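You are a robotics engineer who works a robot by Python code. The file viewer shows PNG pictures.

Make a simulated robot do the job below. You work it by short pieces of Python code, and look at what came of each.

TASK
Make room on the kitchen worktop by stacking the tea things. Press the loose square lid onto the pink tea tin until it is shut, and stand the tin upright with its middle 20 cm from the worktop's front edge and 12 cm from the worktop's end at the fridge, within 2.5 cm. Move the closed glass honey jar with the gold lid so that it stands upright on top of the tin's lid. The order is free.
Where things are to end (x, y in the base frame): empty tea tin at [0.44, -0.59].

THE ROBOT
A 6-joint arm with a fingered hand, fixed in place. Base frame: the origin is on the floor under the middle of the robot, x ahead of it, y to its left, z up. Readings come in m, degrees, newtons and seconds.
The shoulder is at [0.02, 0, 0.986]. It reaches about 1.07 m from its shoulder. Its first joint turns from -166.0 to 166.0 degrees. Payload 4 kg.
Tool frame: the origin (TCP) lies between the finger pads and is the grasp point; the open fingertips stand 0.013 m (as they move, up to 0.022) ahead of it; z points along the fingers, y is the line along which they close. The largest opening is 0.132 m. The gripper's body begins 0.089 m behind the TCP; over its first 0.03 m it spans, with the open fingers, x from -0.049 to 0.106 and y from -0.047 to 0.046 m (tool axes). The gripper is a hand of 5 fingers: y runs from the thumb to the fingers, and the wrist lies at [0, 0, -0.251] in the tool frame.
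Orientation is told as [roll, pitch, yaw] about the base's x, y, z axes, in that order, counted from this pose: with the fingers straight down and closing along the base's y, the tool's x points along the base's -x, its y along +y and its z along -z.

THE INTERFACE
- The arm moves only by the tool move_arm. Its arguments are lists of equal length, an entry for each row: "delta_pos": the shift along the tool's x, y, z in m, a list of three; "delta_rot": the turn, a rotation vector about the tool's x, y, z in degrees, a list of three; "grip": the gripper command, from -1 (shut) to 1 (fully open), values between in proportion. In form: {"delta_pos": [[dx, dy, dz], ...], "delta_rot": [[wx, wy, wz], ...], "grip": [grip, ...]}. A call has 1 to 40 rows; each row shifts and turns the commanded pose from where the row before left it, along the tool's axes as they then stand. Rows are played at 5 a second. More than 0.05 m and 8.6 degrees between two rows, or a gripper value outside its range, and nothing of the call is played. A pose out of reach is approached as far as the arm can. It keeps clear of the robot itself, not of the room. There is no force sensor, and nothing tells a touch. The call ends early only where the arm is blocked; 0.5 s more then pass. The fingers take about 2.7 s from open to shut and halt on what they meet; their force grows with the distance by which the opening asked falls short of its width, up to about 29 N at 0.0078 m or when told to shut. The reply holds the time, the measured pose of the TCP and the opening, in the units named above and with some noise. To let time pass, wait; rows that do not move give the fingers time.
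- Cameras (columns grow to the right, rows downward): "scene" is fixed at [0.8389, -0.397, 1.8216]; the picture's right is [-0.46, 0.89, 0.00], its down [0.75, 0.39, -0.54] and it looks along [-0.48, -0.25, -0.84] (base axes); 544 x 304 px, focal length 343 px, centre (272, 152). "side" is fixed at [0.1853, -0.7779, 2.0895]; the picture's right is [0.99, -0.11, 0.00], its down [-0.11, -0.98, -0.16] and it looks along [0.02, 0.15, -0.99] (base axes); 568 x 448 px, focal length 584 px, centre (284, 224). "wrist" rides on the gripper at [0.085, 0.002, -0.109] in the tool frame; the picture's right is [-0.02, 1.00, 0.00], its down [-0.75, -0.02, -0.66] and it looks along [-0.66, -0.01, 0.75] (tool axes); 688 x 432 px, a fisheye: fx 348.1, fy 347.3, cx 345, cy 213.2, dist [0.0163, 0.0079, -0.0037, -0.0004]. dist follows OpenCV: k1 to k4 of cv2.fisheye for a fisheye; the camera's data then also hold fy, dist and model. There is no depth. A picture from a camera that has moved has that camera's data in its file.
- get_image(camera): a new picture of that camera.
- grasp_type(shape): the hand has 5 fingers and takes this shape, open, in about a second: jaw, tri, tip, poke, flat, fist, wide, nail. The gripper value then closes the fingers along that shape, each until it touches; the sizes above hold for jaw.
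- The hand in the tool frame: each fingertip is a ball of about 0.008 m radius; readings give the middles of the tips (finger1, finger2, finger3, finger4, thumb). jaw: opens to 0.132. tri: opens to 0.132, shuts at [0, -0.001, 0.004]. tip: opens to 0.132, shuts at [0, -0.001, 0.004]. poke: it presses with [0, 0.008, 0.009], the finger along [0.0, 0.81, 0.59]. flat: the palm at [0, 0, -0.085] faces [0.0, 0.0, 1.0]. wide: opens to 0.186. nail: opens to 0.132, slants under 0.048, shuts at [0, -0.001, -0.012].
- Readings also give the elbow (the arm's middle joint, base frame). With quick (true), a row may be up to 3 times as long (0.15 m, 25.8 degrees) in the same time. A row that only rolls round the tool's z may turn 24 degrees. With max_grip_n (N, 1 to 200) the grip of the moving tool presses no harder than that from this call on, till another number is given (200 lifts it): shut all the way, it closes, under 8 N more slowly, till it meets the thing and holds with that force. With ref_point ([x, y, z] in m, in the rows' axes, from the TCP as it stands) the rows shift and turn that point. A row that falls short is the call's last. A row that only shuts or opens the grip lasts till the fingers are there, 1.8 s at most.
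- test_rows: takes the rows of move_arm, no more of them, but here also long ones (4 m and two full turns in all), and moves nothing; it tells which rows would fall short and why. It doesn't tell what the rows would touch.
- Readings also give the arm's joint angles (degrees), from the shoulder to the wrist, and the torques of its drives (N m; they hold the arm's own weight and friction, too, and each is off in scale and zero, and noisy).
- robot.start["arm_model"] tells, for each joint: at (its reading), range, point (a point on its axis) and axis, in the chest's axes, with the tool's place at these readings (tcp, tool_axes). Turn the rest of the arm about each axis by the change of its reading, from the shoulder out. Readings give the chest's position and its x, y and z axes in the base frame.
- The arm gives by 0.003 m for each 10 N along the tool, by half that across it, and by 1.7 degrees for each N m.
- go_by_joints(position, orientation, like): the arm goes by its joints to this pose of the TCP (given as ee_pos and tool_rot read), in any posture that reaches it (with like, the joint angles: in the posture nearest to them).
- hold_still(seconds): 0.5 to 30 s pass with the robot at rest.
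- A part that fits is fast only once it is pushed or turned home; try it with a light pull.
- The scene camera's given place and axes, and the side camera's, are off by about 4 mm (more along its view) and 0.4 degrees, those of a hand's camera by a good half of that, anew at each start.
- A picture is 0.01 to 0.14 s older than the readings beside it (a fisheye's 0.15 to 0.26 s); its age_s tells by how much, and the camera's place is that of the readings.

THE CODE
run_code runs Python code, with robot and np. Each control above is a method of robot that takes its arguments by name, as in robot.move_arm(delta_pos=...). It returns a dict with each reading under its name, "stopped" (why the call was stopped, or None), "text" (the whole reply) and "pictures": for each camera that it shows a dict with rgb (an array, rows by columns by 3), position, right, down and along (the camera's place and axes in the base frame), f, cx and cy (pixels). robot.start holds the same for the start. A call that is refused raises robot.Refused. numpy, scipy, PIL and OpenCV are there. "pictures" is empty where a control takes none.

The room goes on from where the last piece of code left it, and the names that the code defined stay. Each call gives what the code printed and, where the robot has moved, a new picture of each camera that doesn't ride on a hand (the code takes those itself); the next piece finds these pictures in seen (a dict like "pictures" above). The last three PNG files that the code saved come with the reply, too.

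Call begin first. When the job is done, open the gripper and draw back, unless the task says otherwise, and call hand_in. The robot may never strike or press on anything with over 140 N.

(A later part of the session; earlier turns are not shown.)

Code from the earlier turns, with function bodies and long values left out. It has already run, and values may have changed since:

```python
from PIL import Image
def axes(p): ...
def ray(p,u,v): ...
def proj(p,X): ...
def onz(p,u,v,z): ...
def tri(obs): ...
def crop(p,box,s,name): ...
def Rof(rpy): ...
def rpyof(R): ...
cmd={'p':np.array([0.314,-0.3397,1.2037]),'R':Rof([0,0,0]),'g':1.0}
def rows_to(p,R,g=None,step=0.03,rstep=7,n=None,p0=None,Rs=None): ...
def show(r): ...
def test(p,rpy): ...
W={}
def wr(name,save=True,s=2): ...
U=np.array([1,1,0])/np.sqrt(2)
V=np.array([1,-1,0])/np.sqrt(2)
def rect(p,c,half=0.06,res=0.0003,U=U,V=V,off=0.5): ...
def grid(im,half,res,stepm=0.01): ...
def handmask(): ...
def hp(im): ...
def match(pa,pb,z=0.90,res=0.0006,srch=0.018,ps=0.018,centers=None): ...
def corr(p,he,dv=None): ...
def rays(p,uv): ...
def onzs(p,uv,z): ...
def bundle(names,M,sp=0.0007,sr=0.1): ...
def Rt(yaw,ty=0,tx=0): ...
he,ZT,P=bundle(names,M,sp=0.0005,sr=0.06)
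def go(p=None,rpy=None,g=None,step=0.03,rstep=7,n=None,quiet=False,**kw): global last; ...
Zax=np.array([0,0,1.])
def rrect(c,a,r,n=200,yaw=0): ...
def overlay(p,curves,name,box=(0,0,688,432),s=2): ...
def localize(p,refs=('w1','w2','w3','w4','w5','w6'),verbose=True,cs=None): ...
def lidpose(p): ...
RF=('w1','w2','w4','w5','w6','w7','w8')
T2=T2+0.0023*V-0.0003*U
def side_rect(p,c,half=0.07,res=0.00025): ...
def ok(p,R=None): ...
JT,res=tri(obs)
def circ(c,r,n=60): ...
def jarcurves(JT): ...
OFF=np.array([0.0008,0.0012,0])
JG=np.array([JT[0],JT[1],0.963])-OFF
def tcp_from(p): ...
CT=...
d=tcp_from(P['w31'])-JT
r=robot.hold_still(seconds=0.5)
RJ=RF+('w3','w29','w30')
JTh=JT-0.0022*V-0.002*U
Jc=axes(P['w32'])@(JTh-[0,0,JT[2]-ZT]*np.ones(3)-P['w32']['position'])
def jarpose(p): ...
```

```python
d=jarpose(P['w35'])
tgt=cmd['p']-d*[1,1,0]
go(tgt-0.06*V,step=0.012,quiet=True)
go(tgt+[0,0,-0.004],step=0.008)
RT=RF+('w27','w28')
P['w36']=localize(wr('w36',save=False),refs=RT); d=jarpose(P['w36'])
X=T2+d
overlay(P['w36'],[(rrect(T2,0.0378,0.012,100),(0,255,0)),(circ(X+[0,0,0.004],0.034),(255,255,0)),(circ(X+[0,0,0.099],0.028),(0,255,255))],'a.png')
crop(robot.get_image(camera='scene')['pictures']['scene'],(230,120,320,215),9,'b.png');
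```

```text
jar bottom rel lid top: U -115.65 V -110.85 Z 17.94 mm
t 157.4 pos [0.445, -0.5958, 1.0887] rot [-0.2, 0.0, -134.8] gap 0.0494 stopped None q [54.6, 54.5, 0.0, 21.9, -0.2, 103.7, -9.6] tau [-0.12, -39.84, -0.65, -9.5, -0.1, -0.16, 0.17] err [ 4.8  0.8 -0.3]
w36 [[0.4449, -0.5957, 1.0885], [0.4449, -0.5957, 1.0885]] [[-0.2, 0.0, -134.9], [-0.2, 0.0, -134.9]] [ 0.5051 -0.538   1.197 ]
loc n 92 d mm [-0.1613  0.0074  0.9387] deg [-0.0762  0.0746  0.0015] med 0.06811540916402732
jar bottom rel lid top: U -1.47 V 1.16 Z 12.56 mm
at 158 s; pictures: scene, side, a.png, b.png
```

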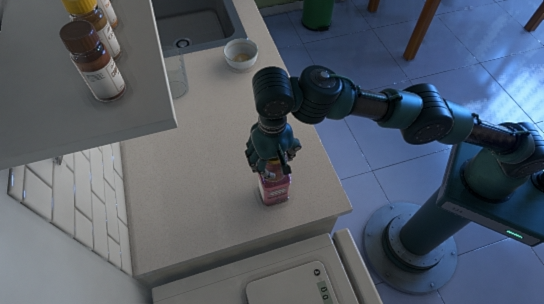

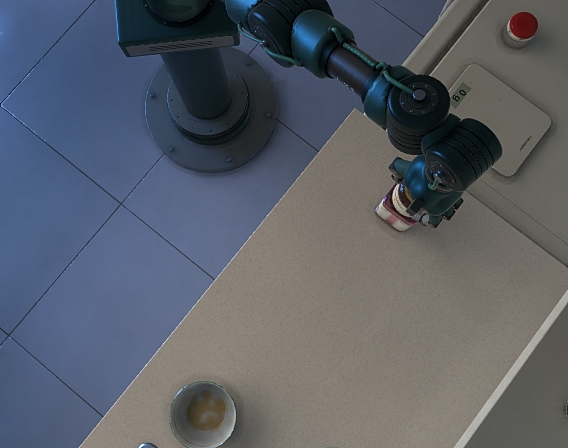

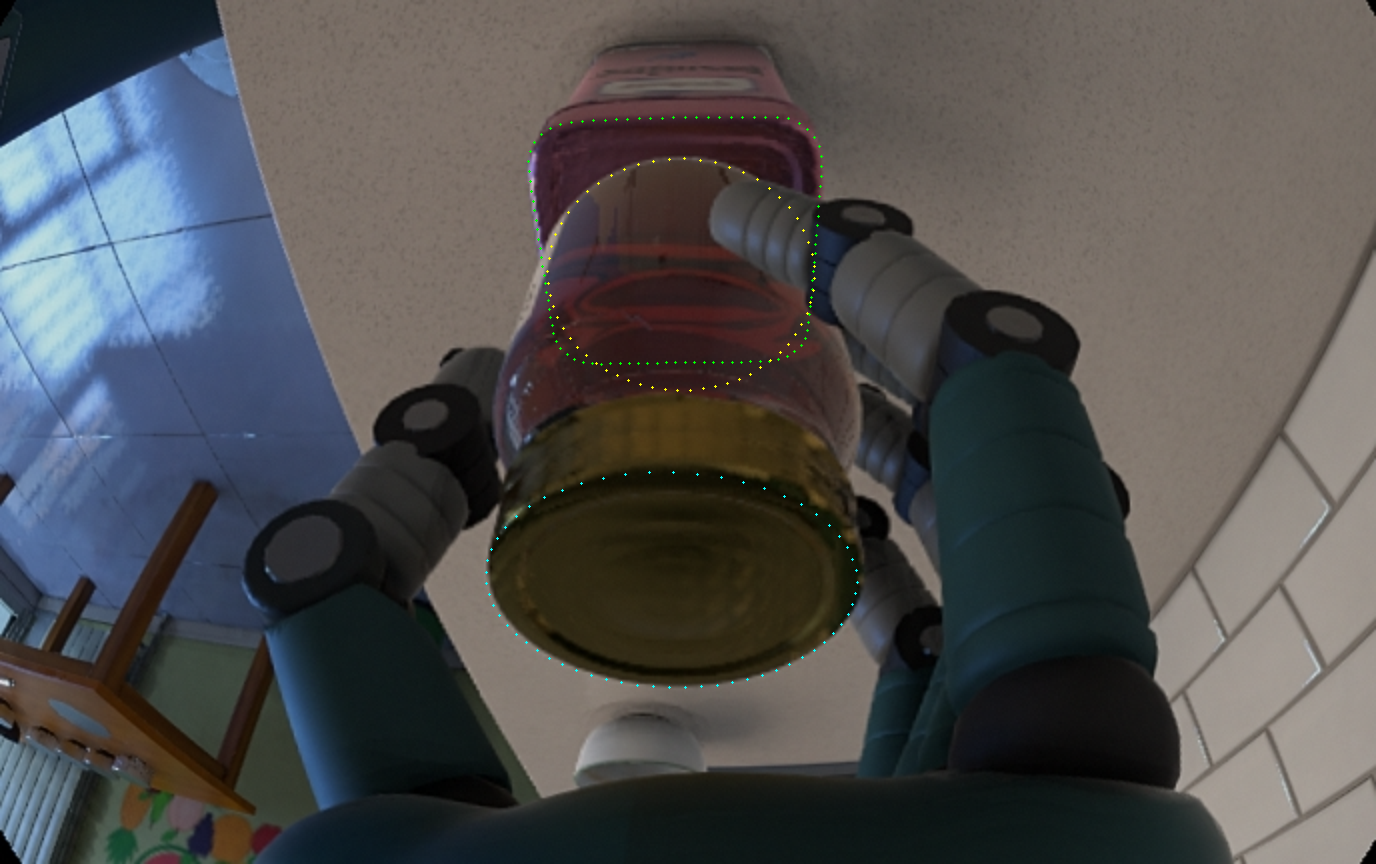

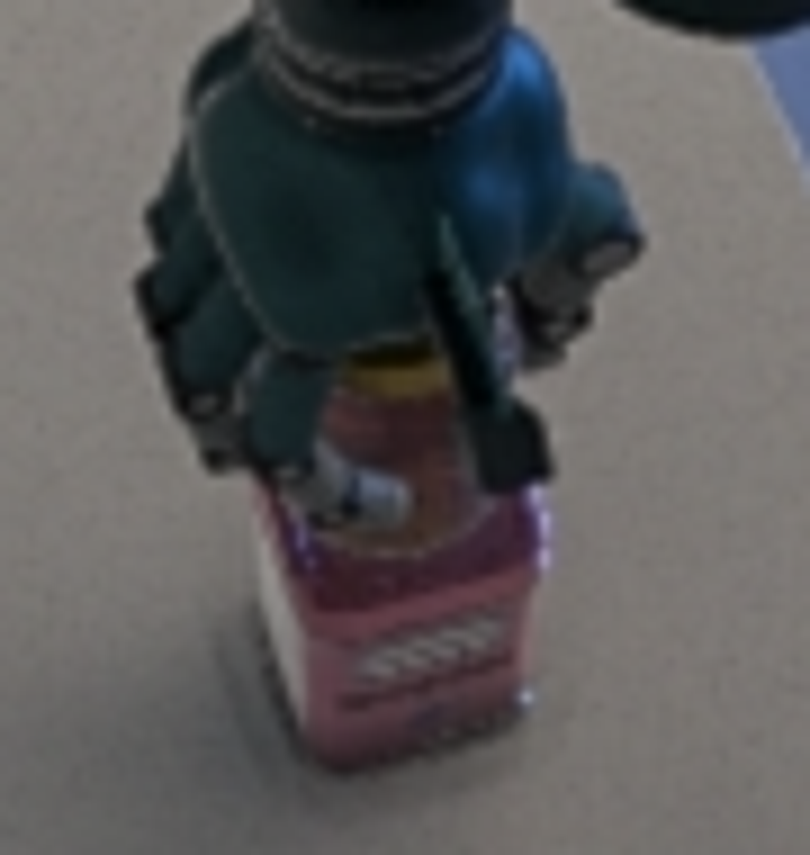

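```python
go(cmd['p']-d*[1,1,0]+[0,0,0.003-d[2]],step=0.003)
P['w37']=localize(wr('w37',save=False),refs=RT); d=jarpose(P['w37'])
tau0=np.mean([x['joint torques'] for x in W['w37']['reads']],0); print(tau0)
go(cmd['p']-d*[0.7,0.7,0],quiet=True)
for i in range(5):
    go(cmd['p']+[0,0,-0.0015],step=0.00075,quiet=True)
    k='w38_%d'%i; P[k]=localize(wr(k,save=False),refs=RT,verbose=False); d=jarpose(P[k])
    tau=np.mean([x['joint torques'] for x in W[k]['reads']],0); print(cmd['p'],tau)
    if tau[1]-tau0[1]>3.0: break
X=T2+d
overlay(P[k],[(rrect(T2,0.0378,0.012,100),(0,255,0)),(circ(X+[0,0,0.004],0.034),(255,255,0)),(circ(X+[0,0,0.099],0.028),(0,255,255))],'a.png');
```

```text
t 159.7 pos [0.4426, -0.592, 1.0792] rot [-0.3, 0.0, -134.9] gap 0.0494 stopped None q [54.5, 52.4, 0.0, 28.0, -0.3, 99.9, -9.3] tau [-0.27, -38.53, -0.69, -9.9, -0.11, -0.11, 0.18] err [ 2.2  2.7 -0.2]
w37 [[0.4428, -0.5921, 1.0793], [0.4428, -0.5921, 1.0794]] [[-0.2, 0.0, -134.9], [-0.2, 0.0, -134.9]] [ 0.5059 -0.5359  1.1877]
loc n 96 d mm [-0.1502 -0.085   1.1435] deg [-0.0587  0.0666 -0.0079] med 0.06015485329075573
jar bottom rel lid top: U 0.50 V 0.32 Z 3.48 mm
[ -0.125 -39.08   -0.675  -9.99   -0.14   -0.09    0.185]
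w38_0 [[0.4435, -0.5931, 1.078], [0.4434, -0.5931, 1.0779]] [[-0.1, 0.0, -134.9], [-0.1, 0.0, -134.9]] [ 0.5049 -0.5353  1.1885]
jar bottom rel lid top: U 0.81 V -0.53 Z 2.97 mm
[ 0.44   -0.5948  1.0779] [ -0.605 -36.185  -0.63   -8.53   -0.08    0.105   0.125]
w38_1 [[0.4434, -0.5933, 1.0776], [0.4434, -0.5933, 1.0776]] [[-0.2, 0.1, -135.0], [-0.2, 0.1, -135.0]] [ 0.5049 -0.5355  1.1882]
jar bottom rel lid top: U 0.71 V -0.42 Z 2.64 mm
[ 0.44   -0.5948  1.0764] [ -0.61  -33.605  -0.645  -7.585  -0.175   0.01    0.155]
at 164 s; pictures: scene, side, a.png
```

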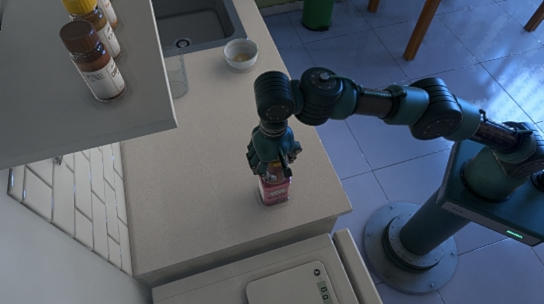

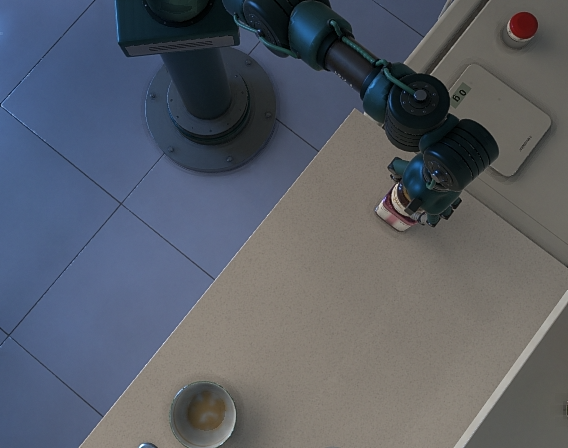

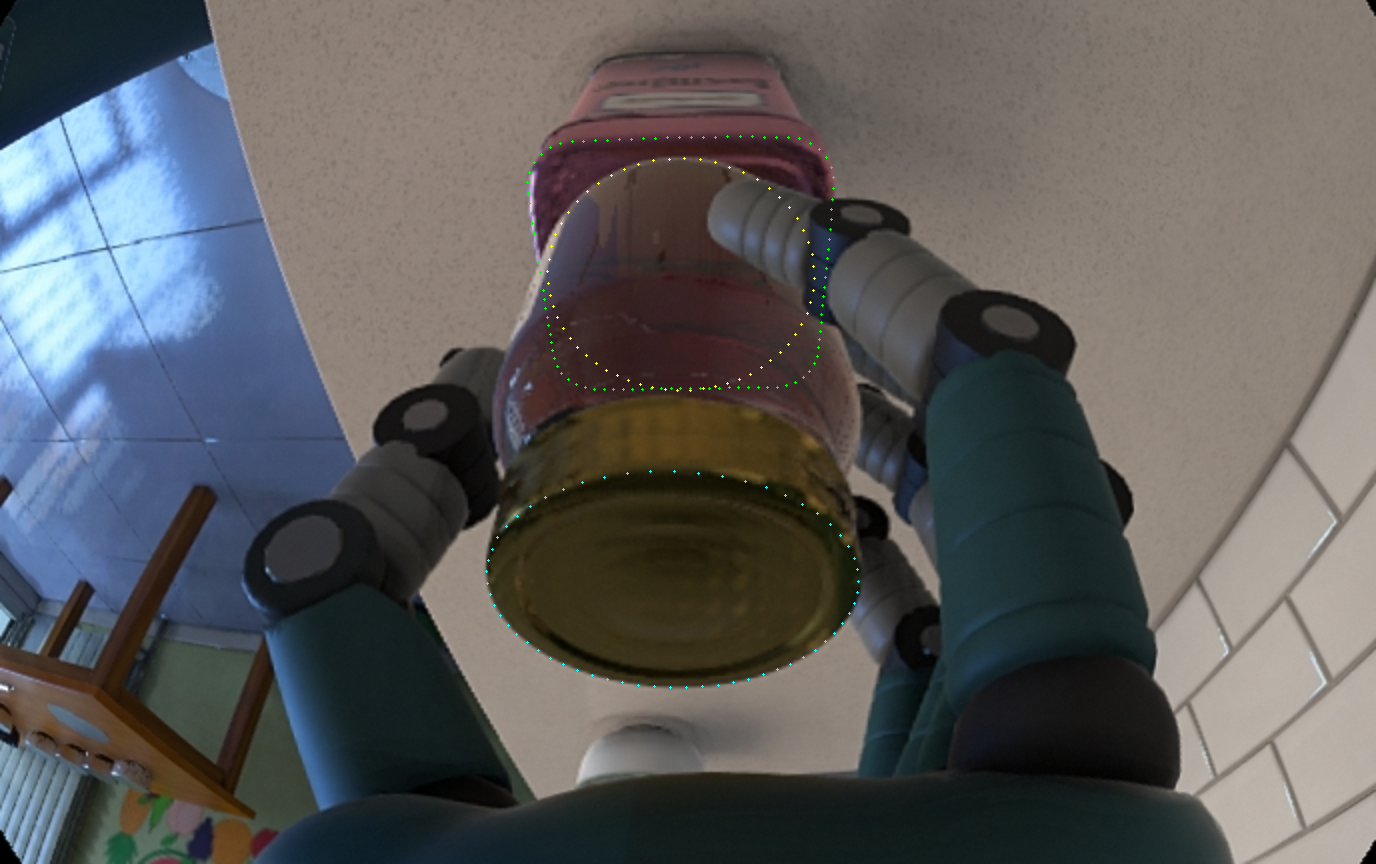

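```python
go(cmd['p']+[0,0,0.0005],quiet=True)
go(g=-1,max_grip_n=4); r=robot.hold_still(seconds=0.5); print(r['finger_gap'],r['fingertips'],r['joint torques'])
go(g=0.2); r=robot.hold_still(seconds=0.5); print(r['finger_gap'],r['fingertips'],r['joint torques'])
go(g=1.0); r=robot.hold_still(seconds=1.0); print(r['finger_gap'],r['fingertips'],r['joint torques'])
P['w39']=localize(wr('w39',save=False),refs=RT)
overlay(P['w39'],[(rrect(T2,0.0378,0.012,100),(0,255,0)),(circ(T2+[0,0,0.005],0.034),(255,255,0)),(circ(T2+[0,0,0.1],0.028),(0,255,255))],'a.png');
```

```text
t 165.1 pos [0.4414, -0.5932, 1.0773] rot [-0.2, 0.0, -134.9] gap 0.0502 stopped None q [54.5, 51.5, 0.0, 30.0, -0.1, 98.6, -9.5] tau [-0.18, -34.78, -0.61, -8.25, -0.14, -0.02, 0.18] err [1.4 1.6 0.4]
0.0512 [[0.0354, 0.0114, 0.0072], [0.0122, 0.0366, 0.0049], [-0.0117, 0.0358, 0.0052], [-0.0351, 0.0197, 0.0052], [0.0, -0.0453, 0.0035]] [-0.23, -34.8, -0.73, -8.15, -0.04, 0.13, 0.12]
t 167.5 pos [0.444, -0.5923, 1.0771] rot [-0.3, 0.0, -135.0] gap 0.0804 stopped None q [54.5, 51.5, 0.0, 30.3, -0.5, 98.5, -9.2] tau [-0.16, -35.39, -0.64, -8.19, -0.1, -0.14, 0.16] err [4.  2.5 0.2]
0.0798 [[0.0349, 0.0465, 0.0052], [0.0115, 0.0488, 0.0051], [-0.012, 0.0479, 0.0038], [-0.0349, 0.048, 0.0048], [0.0003, -0.05, 0.0025]] [-0.18, -35.27, -0.66, -8.22, -0.09, -0.1, 0.17]
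t 169.4 pos [0.4439, -0.5923, 1.0771] rot [-0.3, 0.0, -135.0] gap 0.1313 stopped None q [54.5, 51.5, 0.0, 30.3, -0.5, 98.5, -9.2] tau [-0.14, -35.25, -0.66, -8.27, -0.1, -0.13, 0.19] err [3.9 2.5 0.2]
0.1318 [[0.0348, 0.0735, 0.0046], [0.0113, 0.0742, 0.0058], [-0.0125, 0.0739, 0.0048], [-0.0351, 0.074, 0.0049], [-0.0004, -0.0765, 0.0037]] [-0.18, -35.28, -0.72, -8.25, -0.14, -0.18, 0.17]
w39 [[0.4439, -0.5923, 1.0771], [0.4439, -0.5923, 1.0771]] [[-0.3, 0.0, -135.0], [-0.3, 0.0, -135.0]] [ 0.5045 -0.5345  1.1857]
loc n 142 d mm [0.4098 0.1756 0.8458] deg [ 0.0042  0.1297 -0.039 ] med 0.06381658841444125
at 171 s; pictures: scene, side, a.png
```

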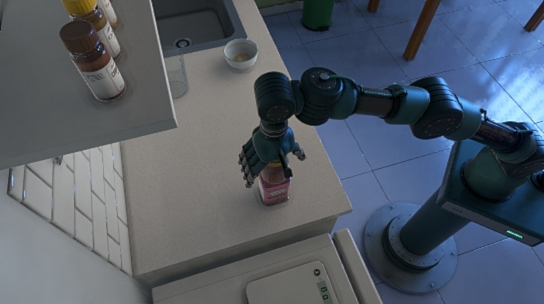

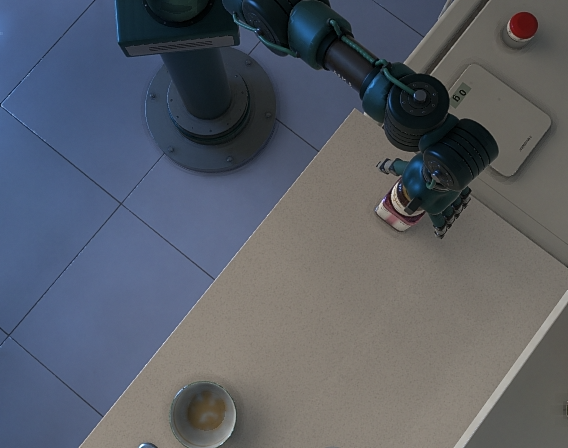

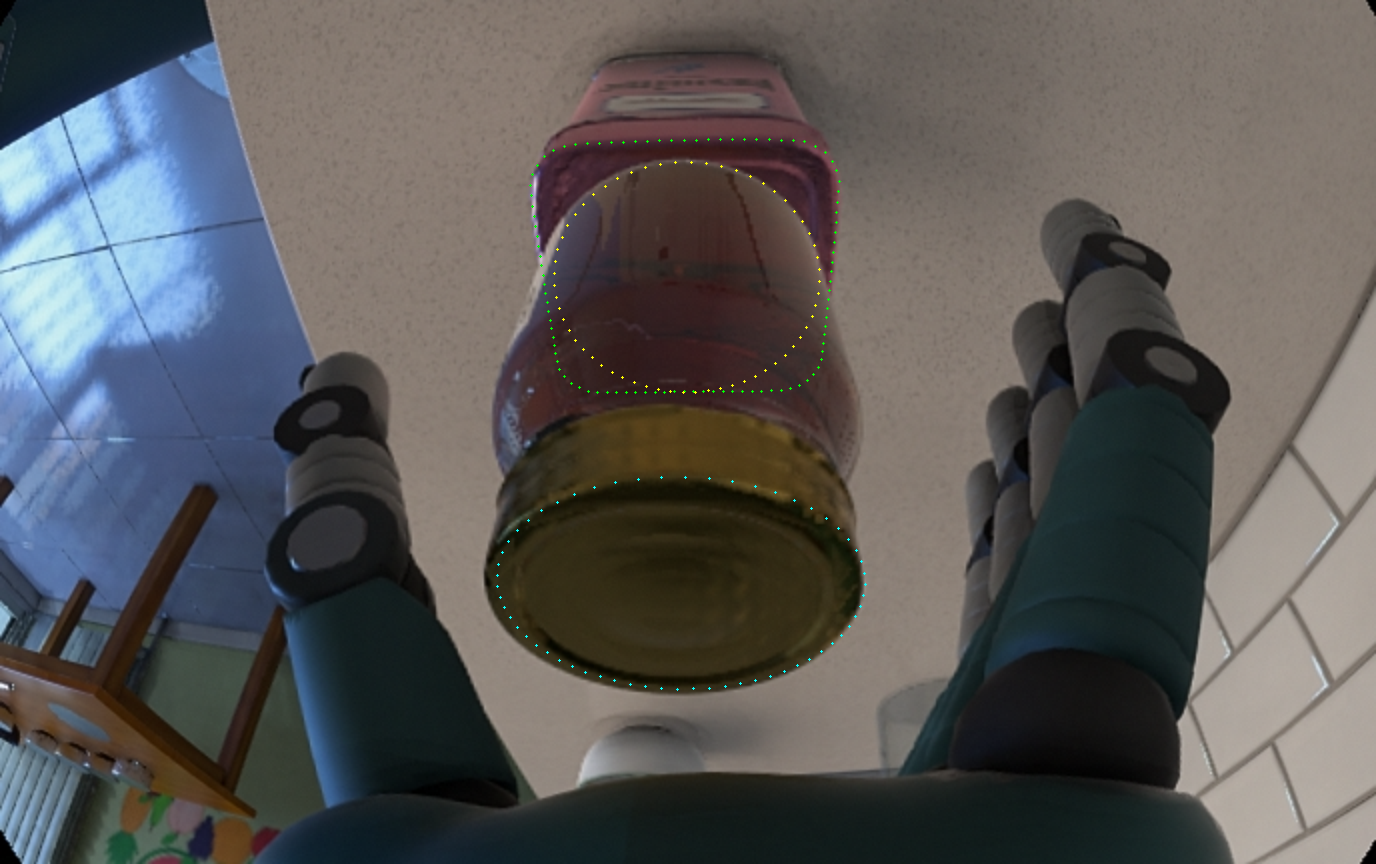

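```python
go(cmd['p']+[0,0,0.018],step=0.006,quiet=True)
go(cmd['p']+0.15*U,step=0.012)
P['w40']=localize(wr('w40',save=True),refs=RT)
go(cmd['p']+0.06*U+[0,0,-0.06],step=0.02)
P['w41']=localize(wr('w41',save=True),refs=RT)
Image.fromarray(np.hstack([grid(rect(P[k],T2*[1,1,0]+[0,0,1.02]+U*0.0368,0.125,0.0003,U=Zax,V=-V,off=0),0.125,0.0003) for k in ['w40','w41']])).save('a.png')
```

```text
t 175.5 pos [0.5494, -0.4848, 1.0937] rot [-0.2, -0.2, -134.8] gap 0.1318 stopped None q [42.5, 49.8, 0.0, 30.8, -0.3, 99.7, 2.6] tau [0.18, -34.7, -0.52, -7.78, -0.05, -0.18, 0.15] err [ 3.4  4.  -1.2]
w40 [[0.5491, -0.485, 1.0936], [0.5491, -0.4851, 1.0936]] [[-0.2, -0.1, -134.9], [-0.2, -0.1, -134.9]] [ 0.6105 -0.4265  1.2049]
loc n 98 d mm [ 0.39   -1.3986 -0.213 ] deg [ 0.0749  0.0897 -0.1217] med 0.08766535902648723
t 177.9 pos [0.5945, -0.4455, 1.0355] rot [-0.3, -0.2, -134.9] gap 0.1318 stopped None q [37.6, 49.0, 0.0, 42.2, 1.1, 89.1, 6.2] tau [0.07, -35.1, -0.69, -8.31, -0.15, -0.21, 0.2] err [6.  0.8 0.6]
w41 [[0.5944, -0.4455, 1.0352], [0.5945, -0.4456, 1.0353]] [[-0.2, -0.1, -134.8], [-0.2, -0.1, -134.8]] [ 0.6563 -0.3873  1.1435]
loc n 72 d mm [-0.4946 -0.1432  1.0986] deg [-0.0366 -0.0453 -0.015 ] med 0.08240730161424942
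at 179 s; pictures: scene, side, w40.png, w41.png, a.png
```

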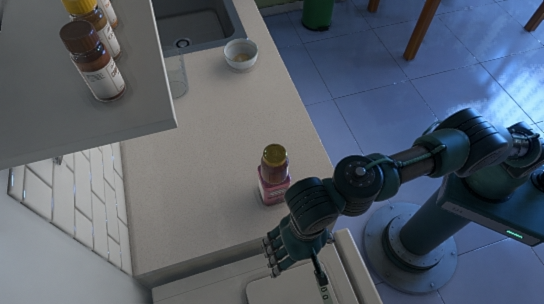

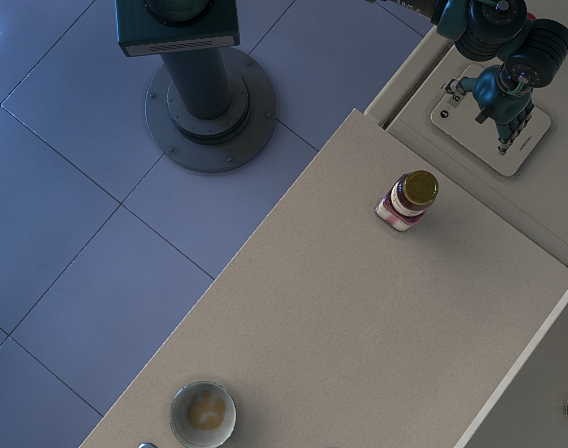

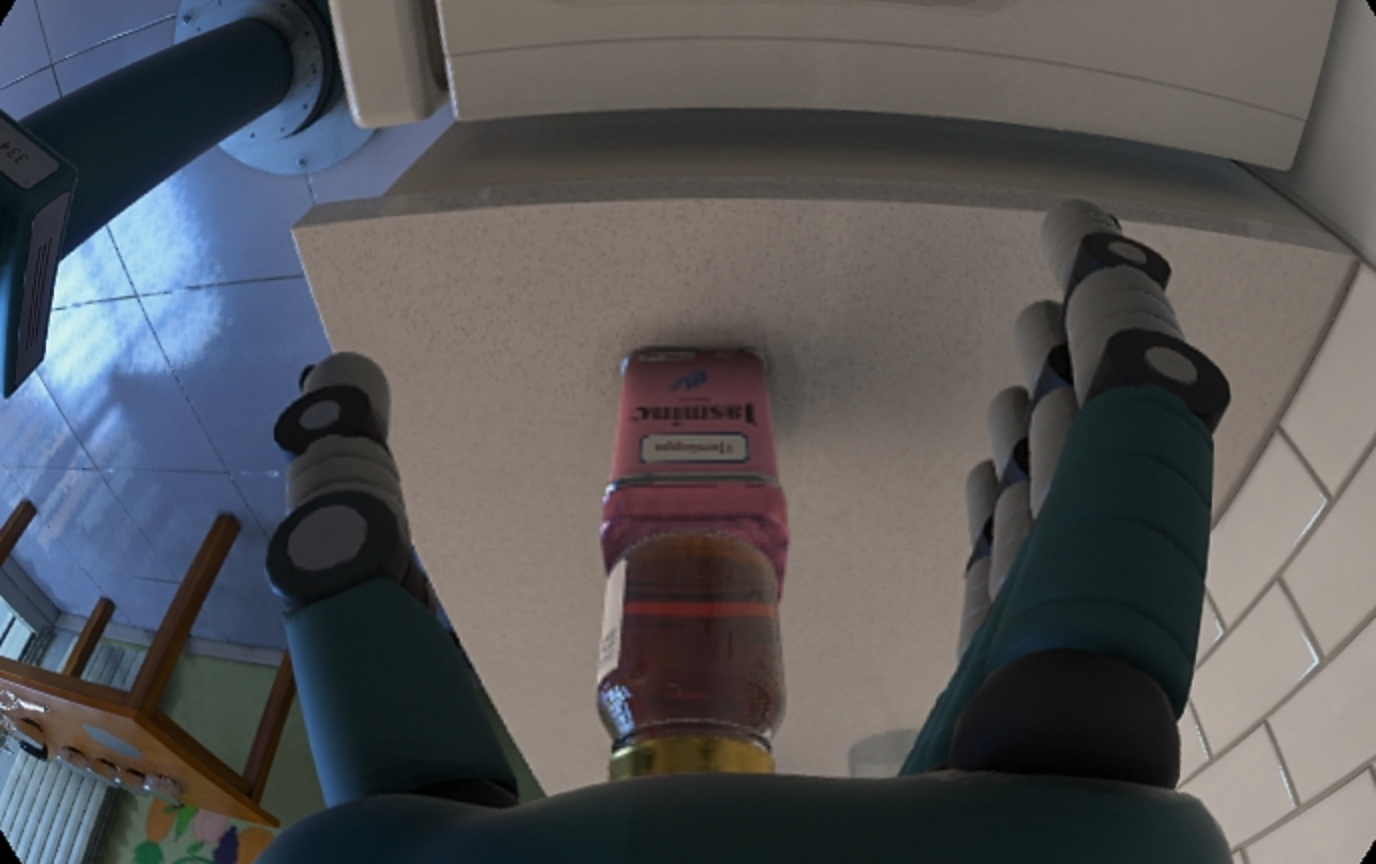

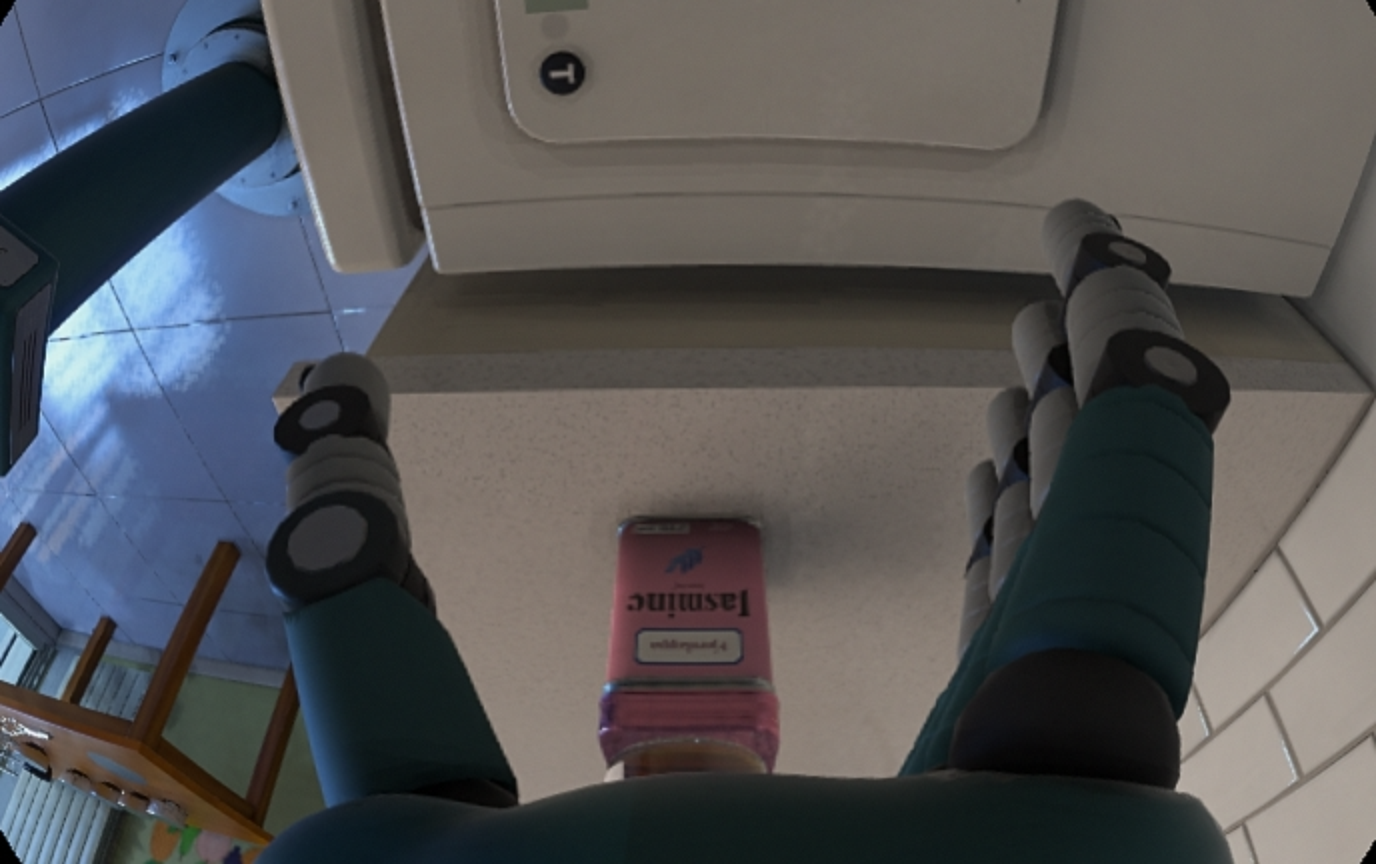

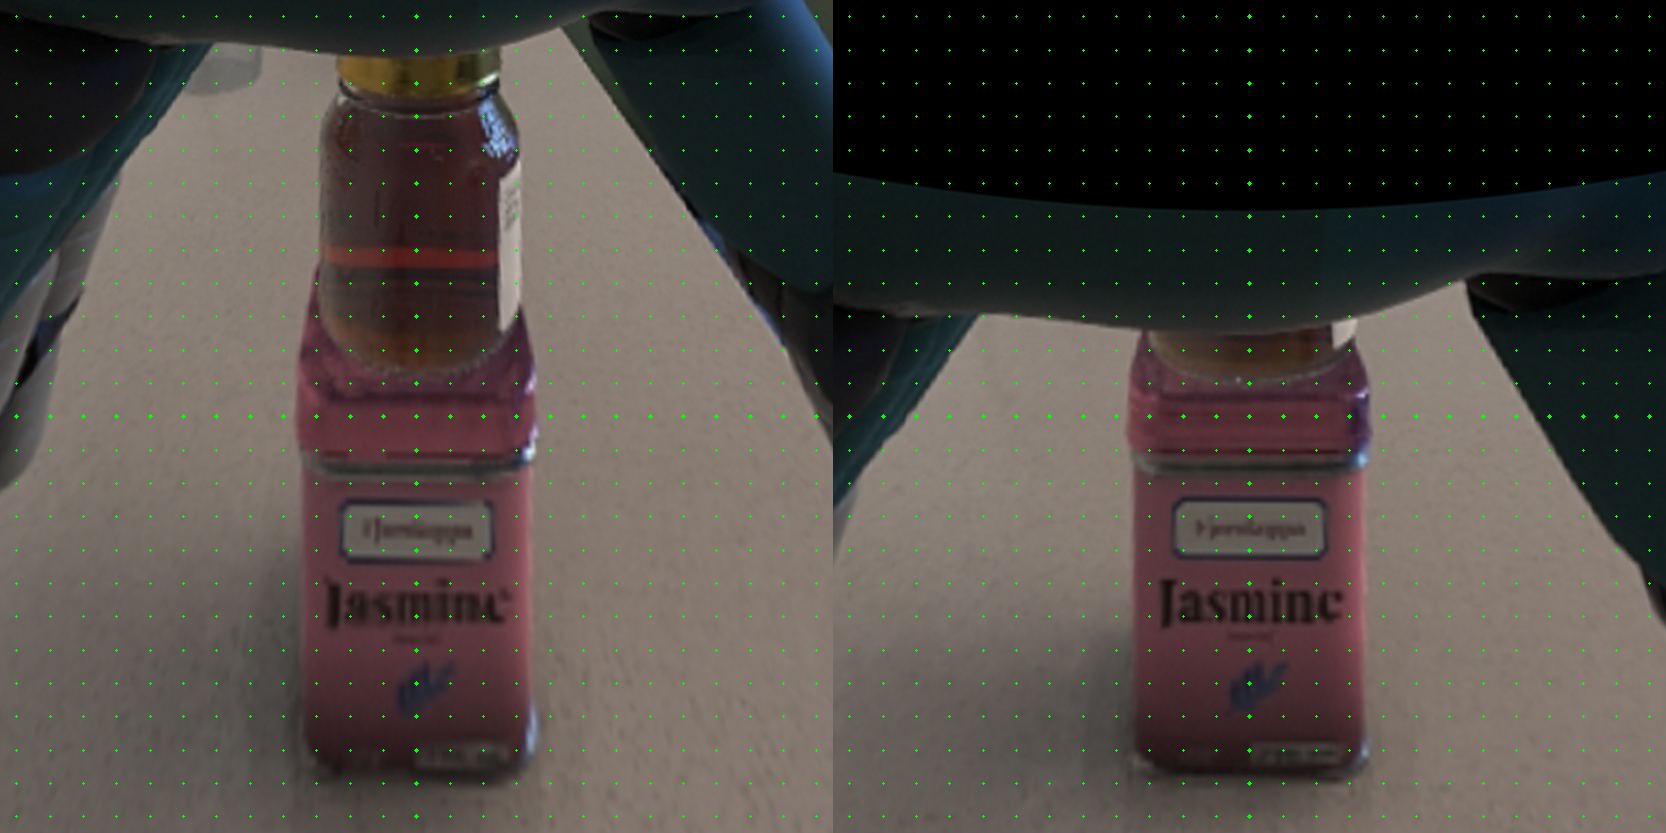

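```python
cn2=onz(P['w40'],292/2-0.5,230/2-0.5,ZT); e=onz(P['w41'],690/2-0.5,387/2-0.5,ZT); f=onz(P['w39'],265/2-0.5,225/2-0.5,ZT)
print('corner',cn2,'tin',T2,'from end',(e-T2)@U,'from front',(T2-f)@V,(T2-cn2)@V)
go([0.57,-0.42,1.10],step=0.02,quiet=True)
go([0.45,-0.30,1.17],step=0.03)
robot.hold_still(seconds=3)
a=robot.get_image(camera='scene')['pictures']['scene']; b=robot.get_image(camera='side')['pictures']['side']
crop(a,(225,125,325,220),8,'a.png'); crop(b,(340,100,480,250),6,'b.png');
```

```text
corner [ 0.3817 -0.3694  0.9104] tin [ 0.4404 -0.5938  1.0245] from end 0.1186266537513608 from front 0.20197544820754598 0.20019570491489597
t 181.9 pos [0.4554, -0.3001, 1.1715] rot [-0.1, -0.1, -134.8] gap 0.1318 stopped None q [34.5, 16.8, 0.0, 77.4, 0.0, 85.8, 10.3] tau [0.2, -20.89, -0.54, -8.7, -0.18, -0.11, 0.2] err [ 5.4 -0.1  1.5]
at 185 s; pictures: scene, side, a.png, b.png
```

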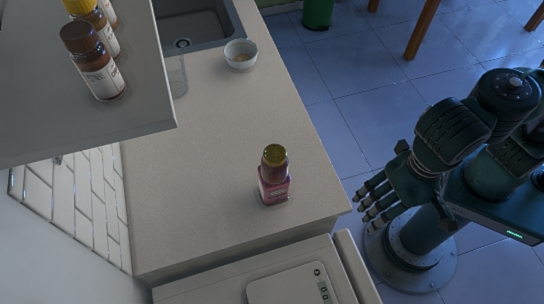

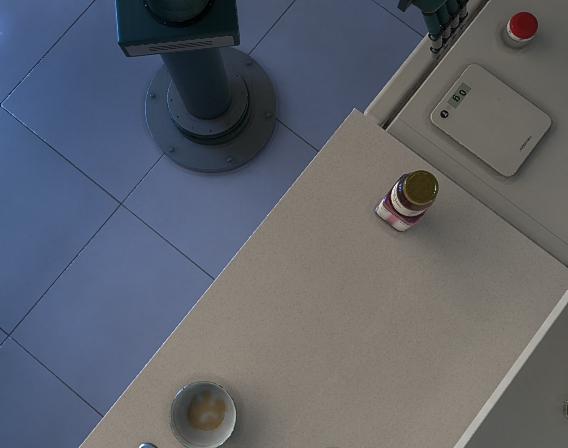

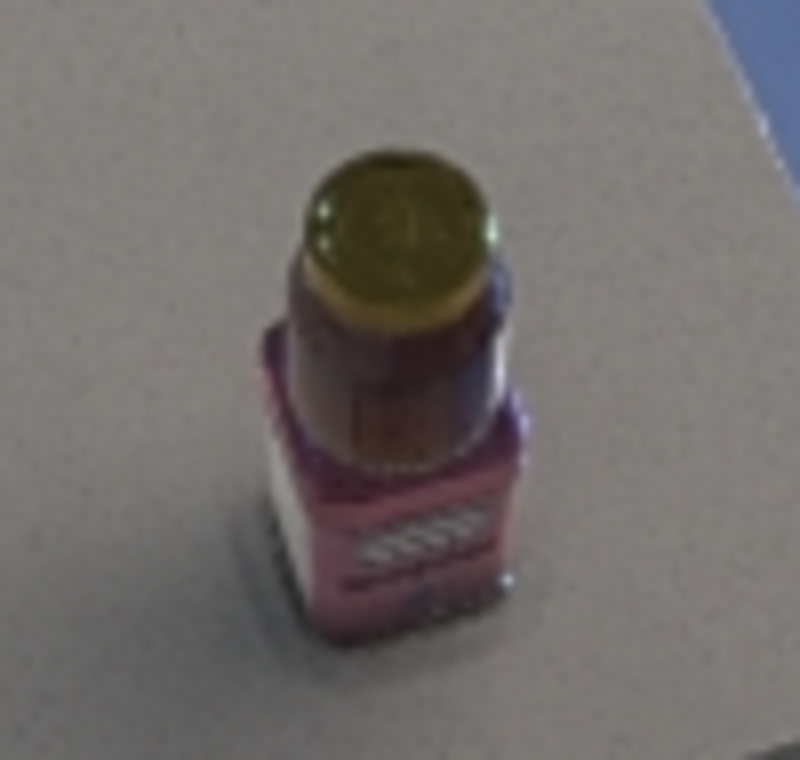

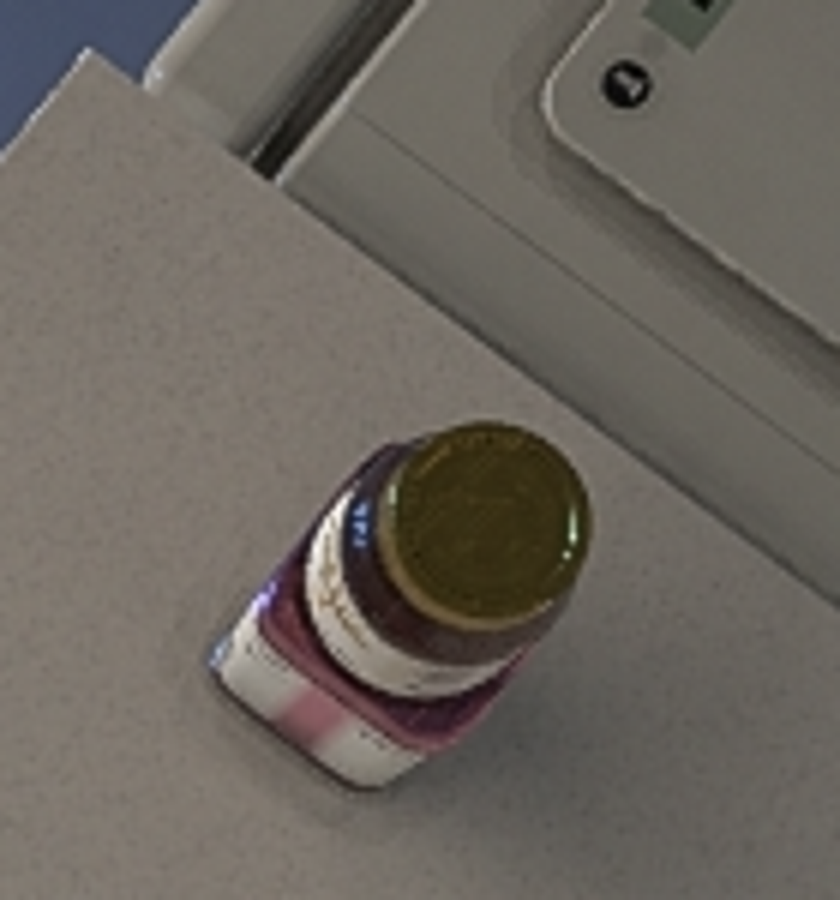

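Request:
hand_in()

```text
Handed in.
```

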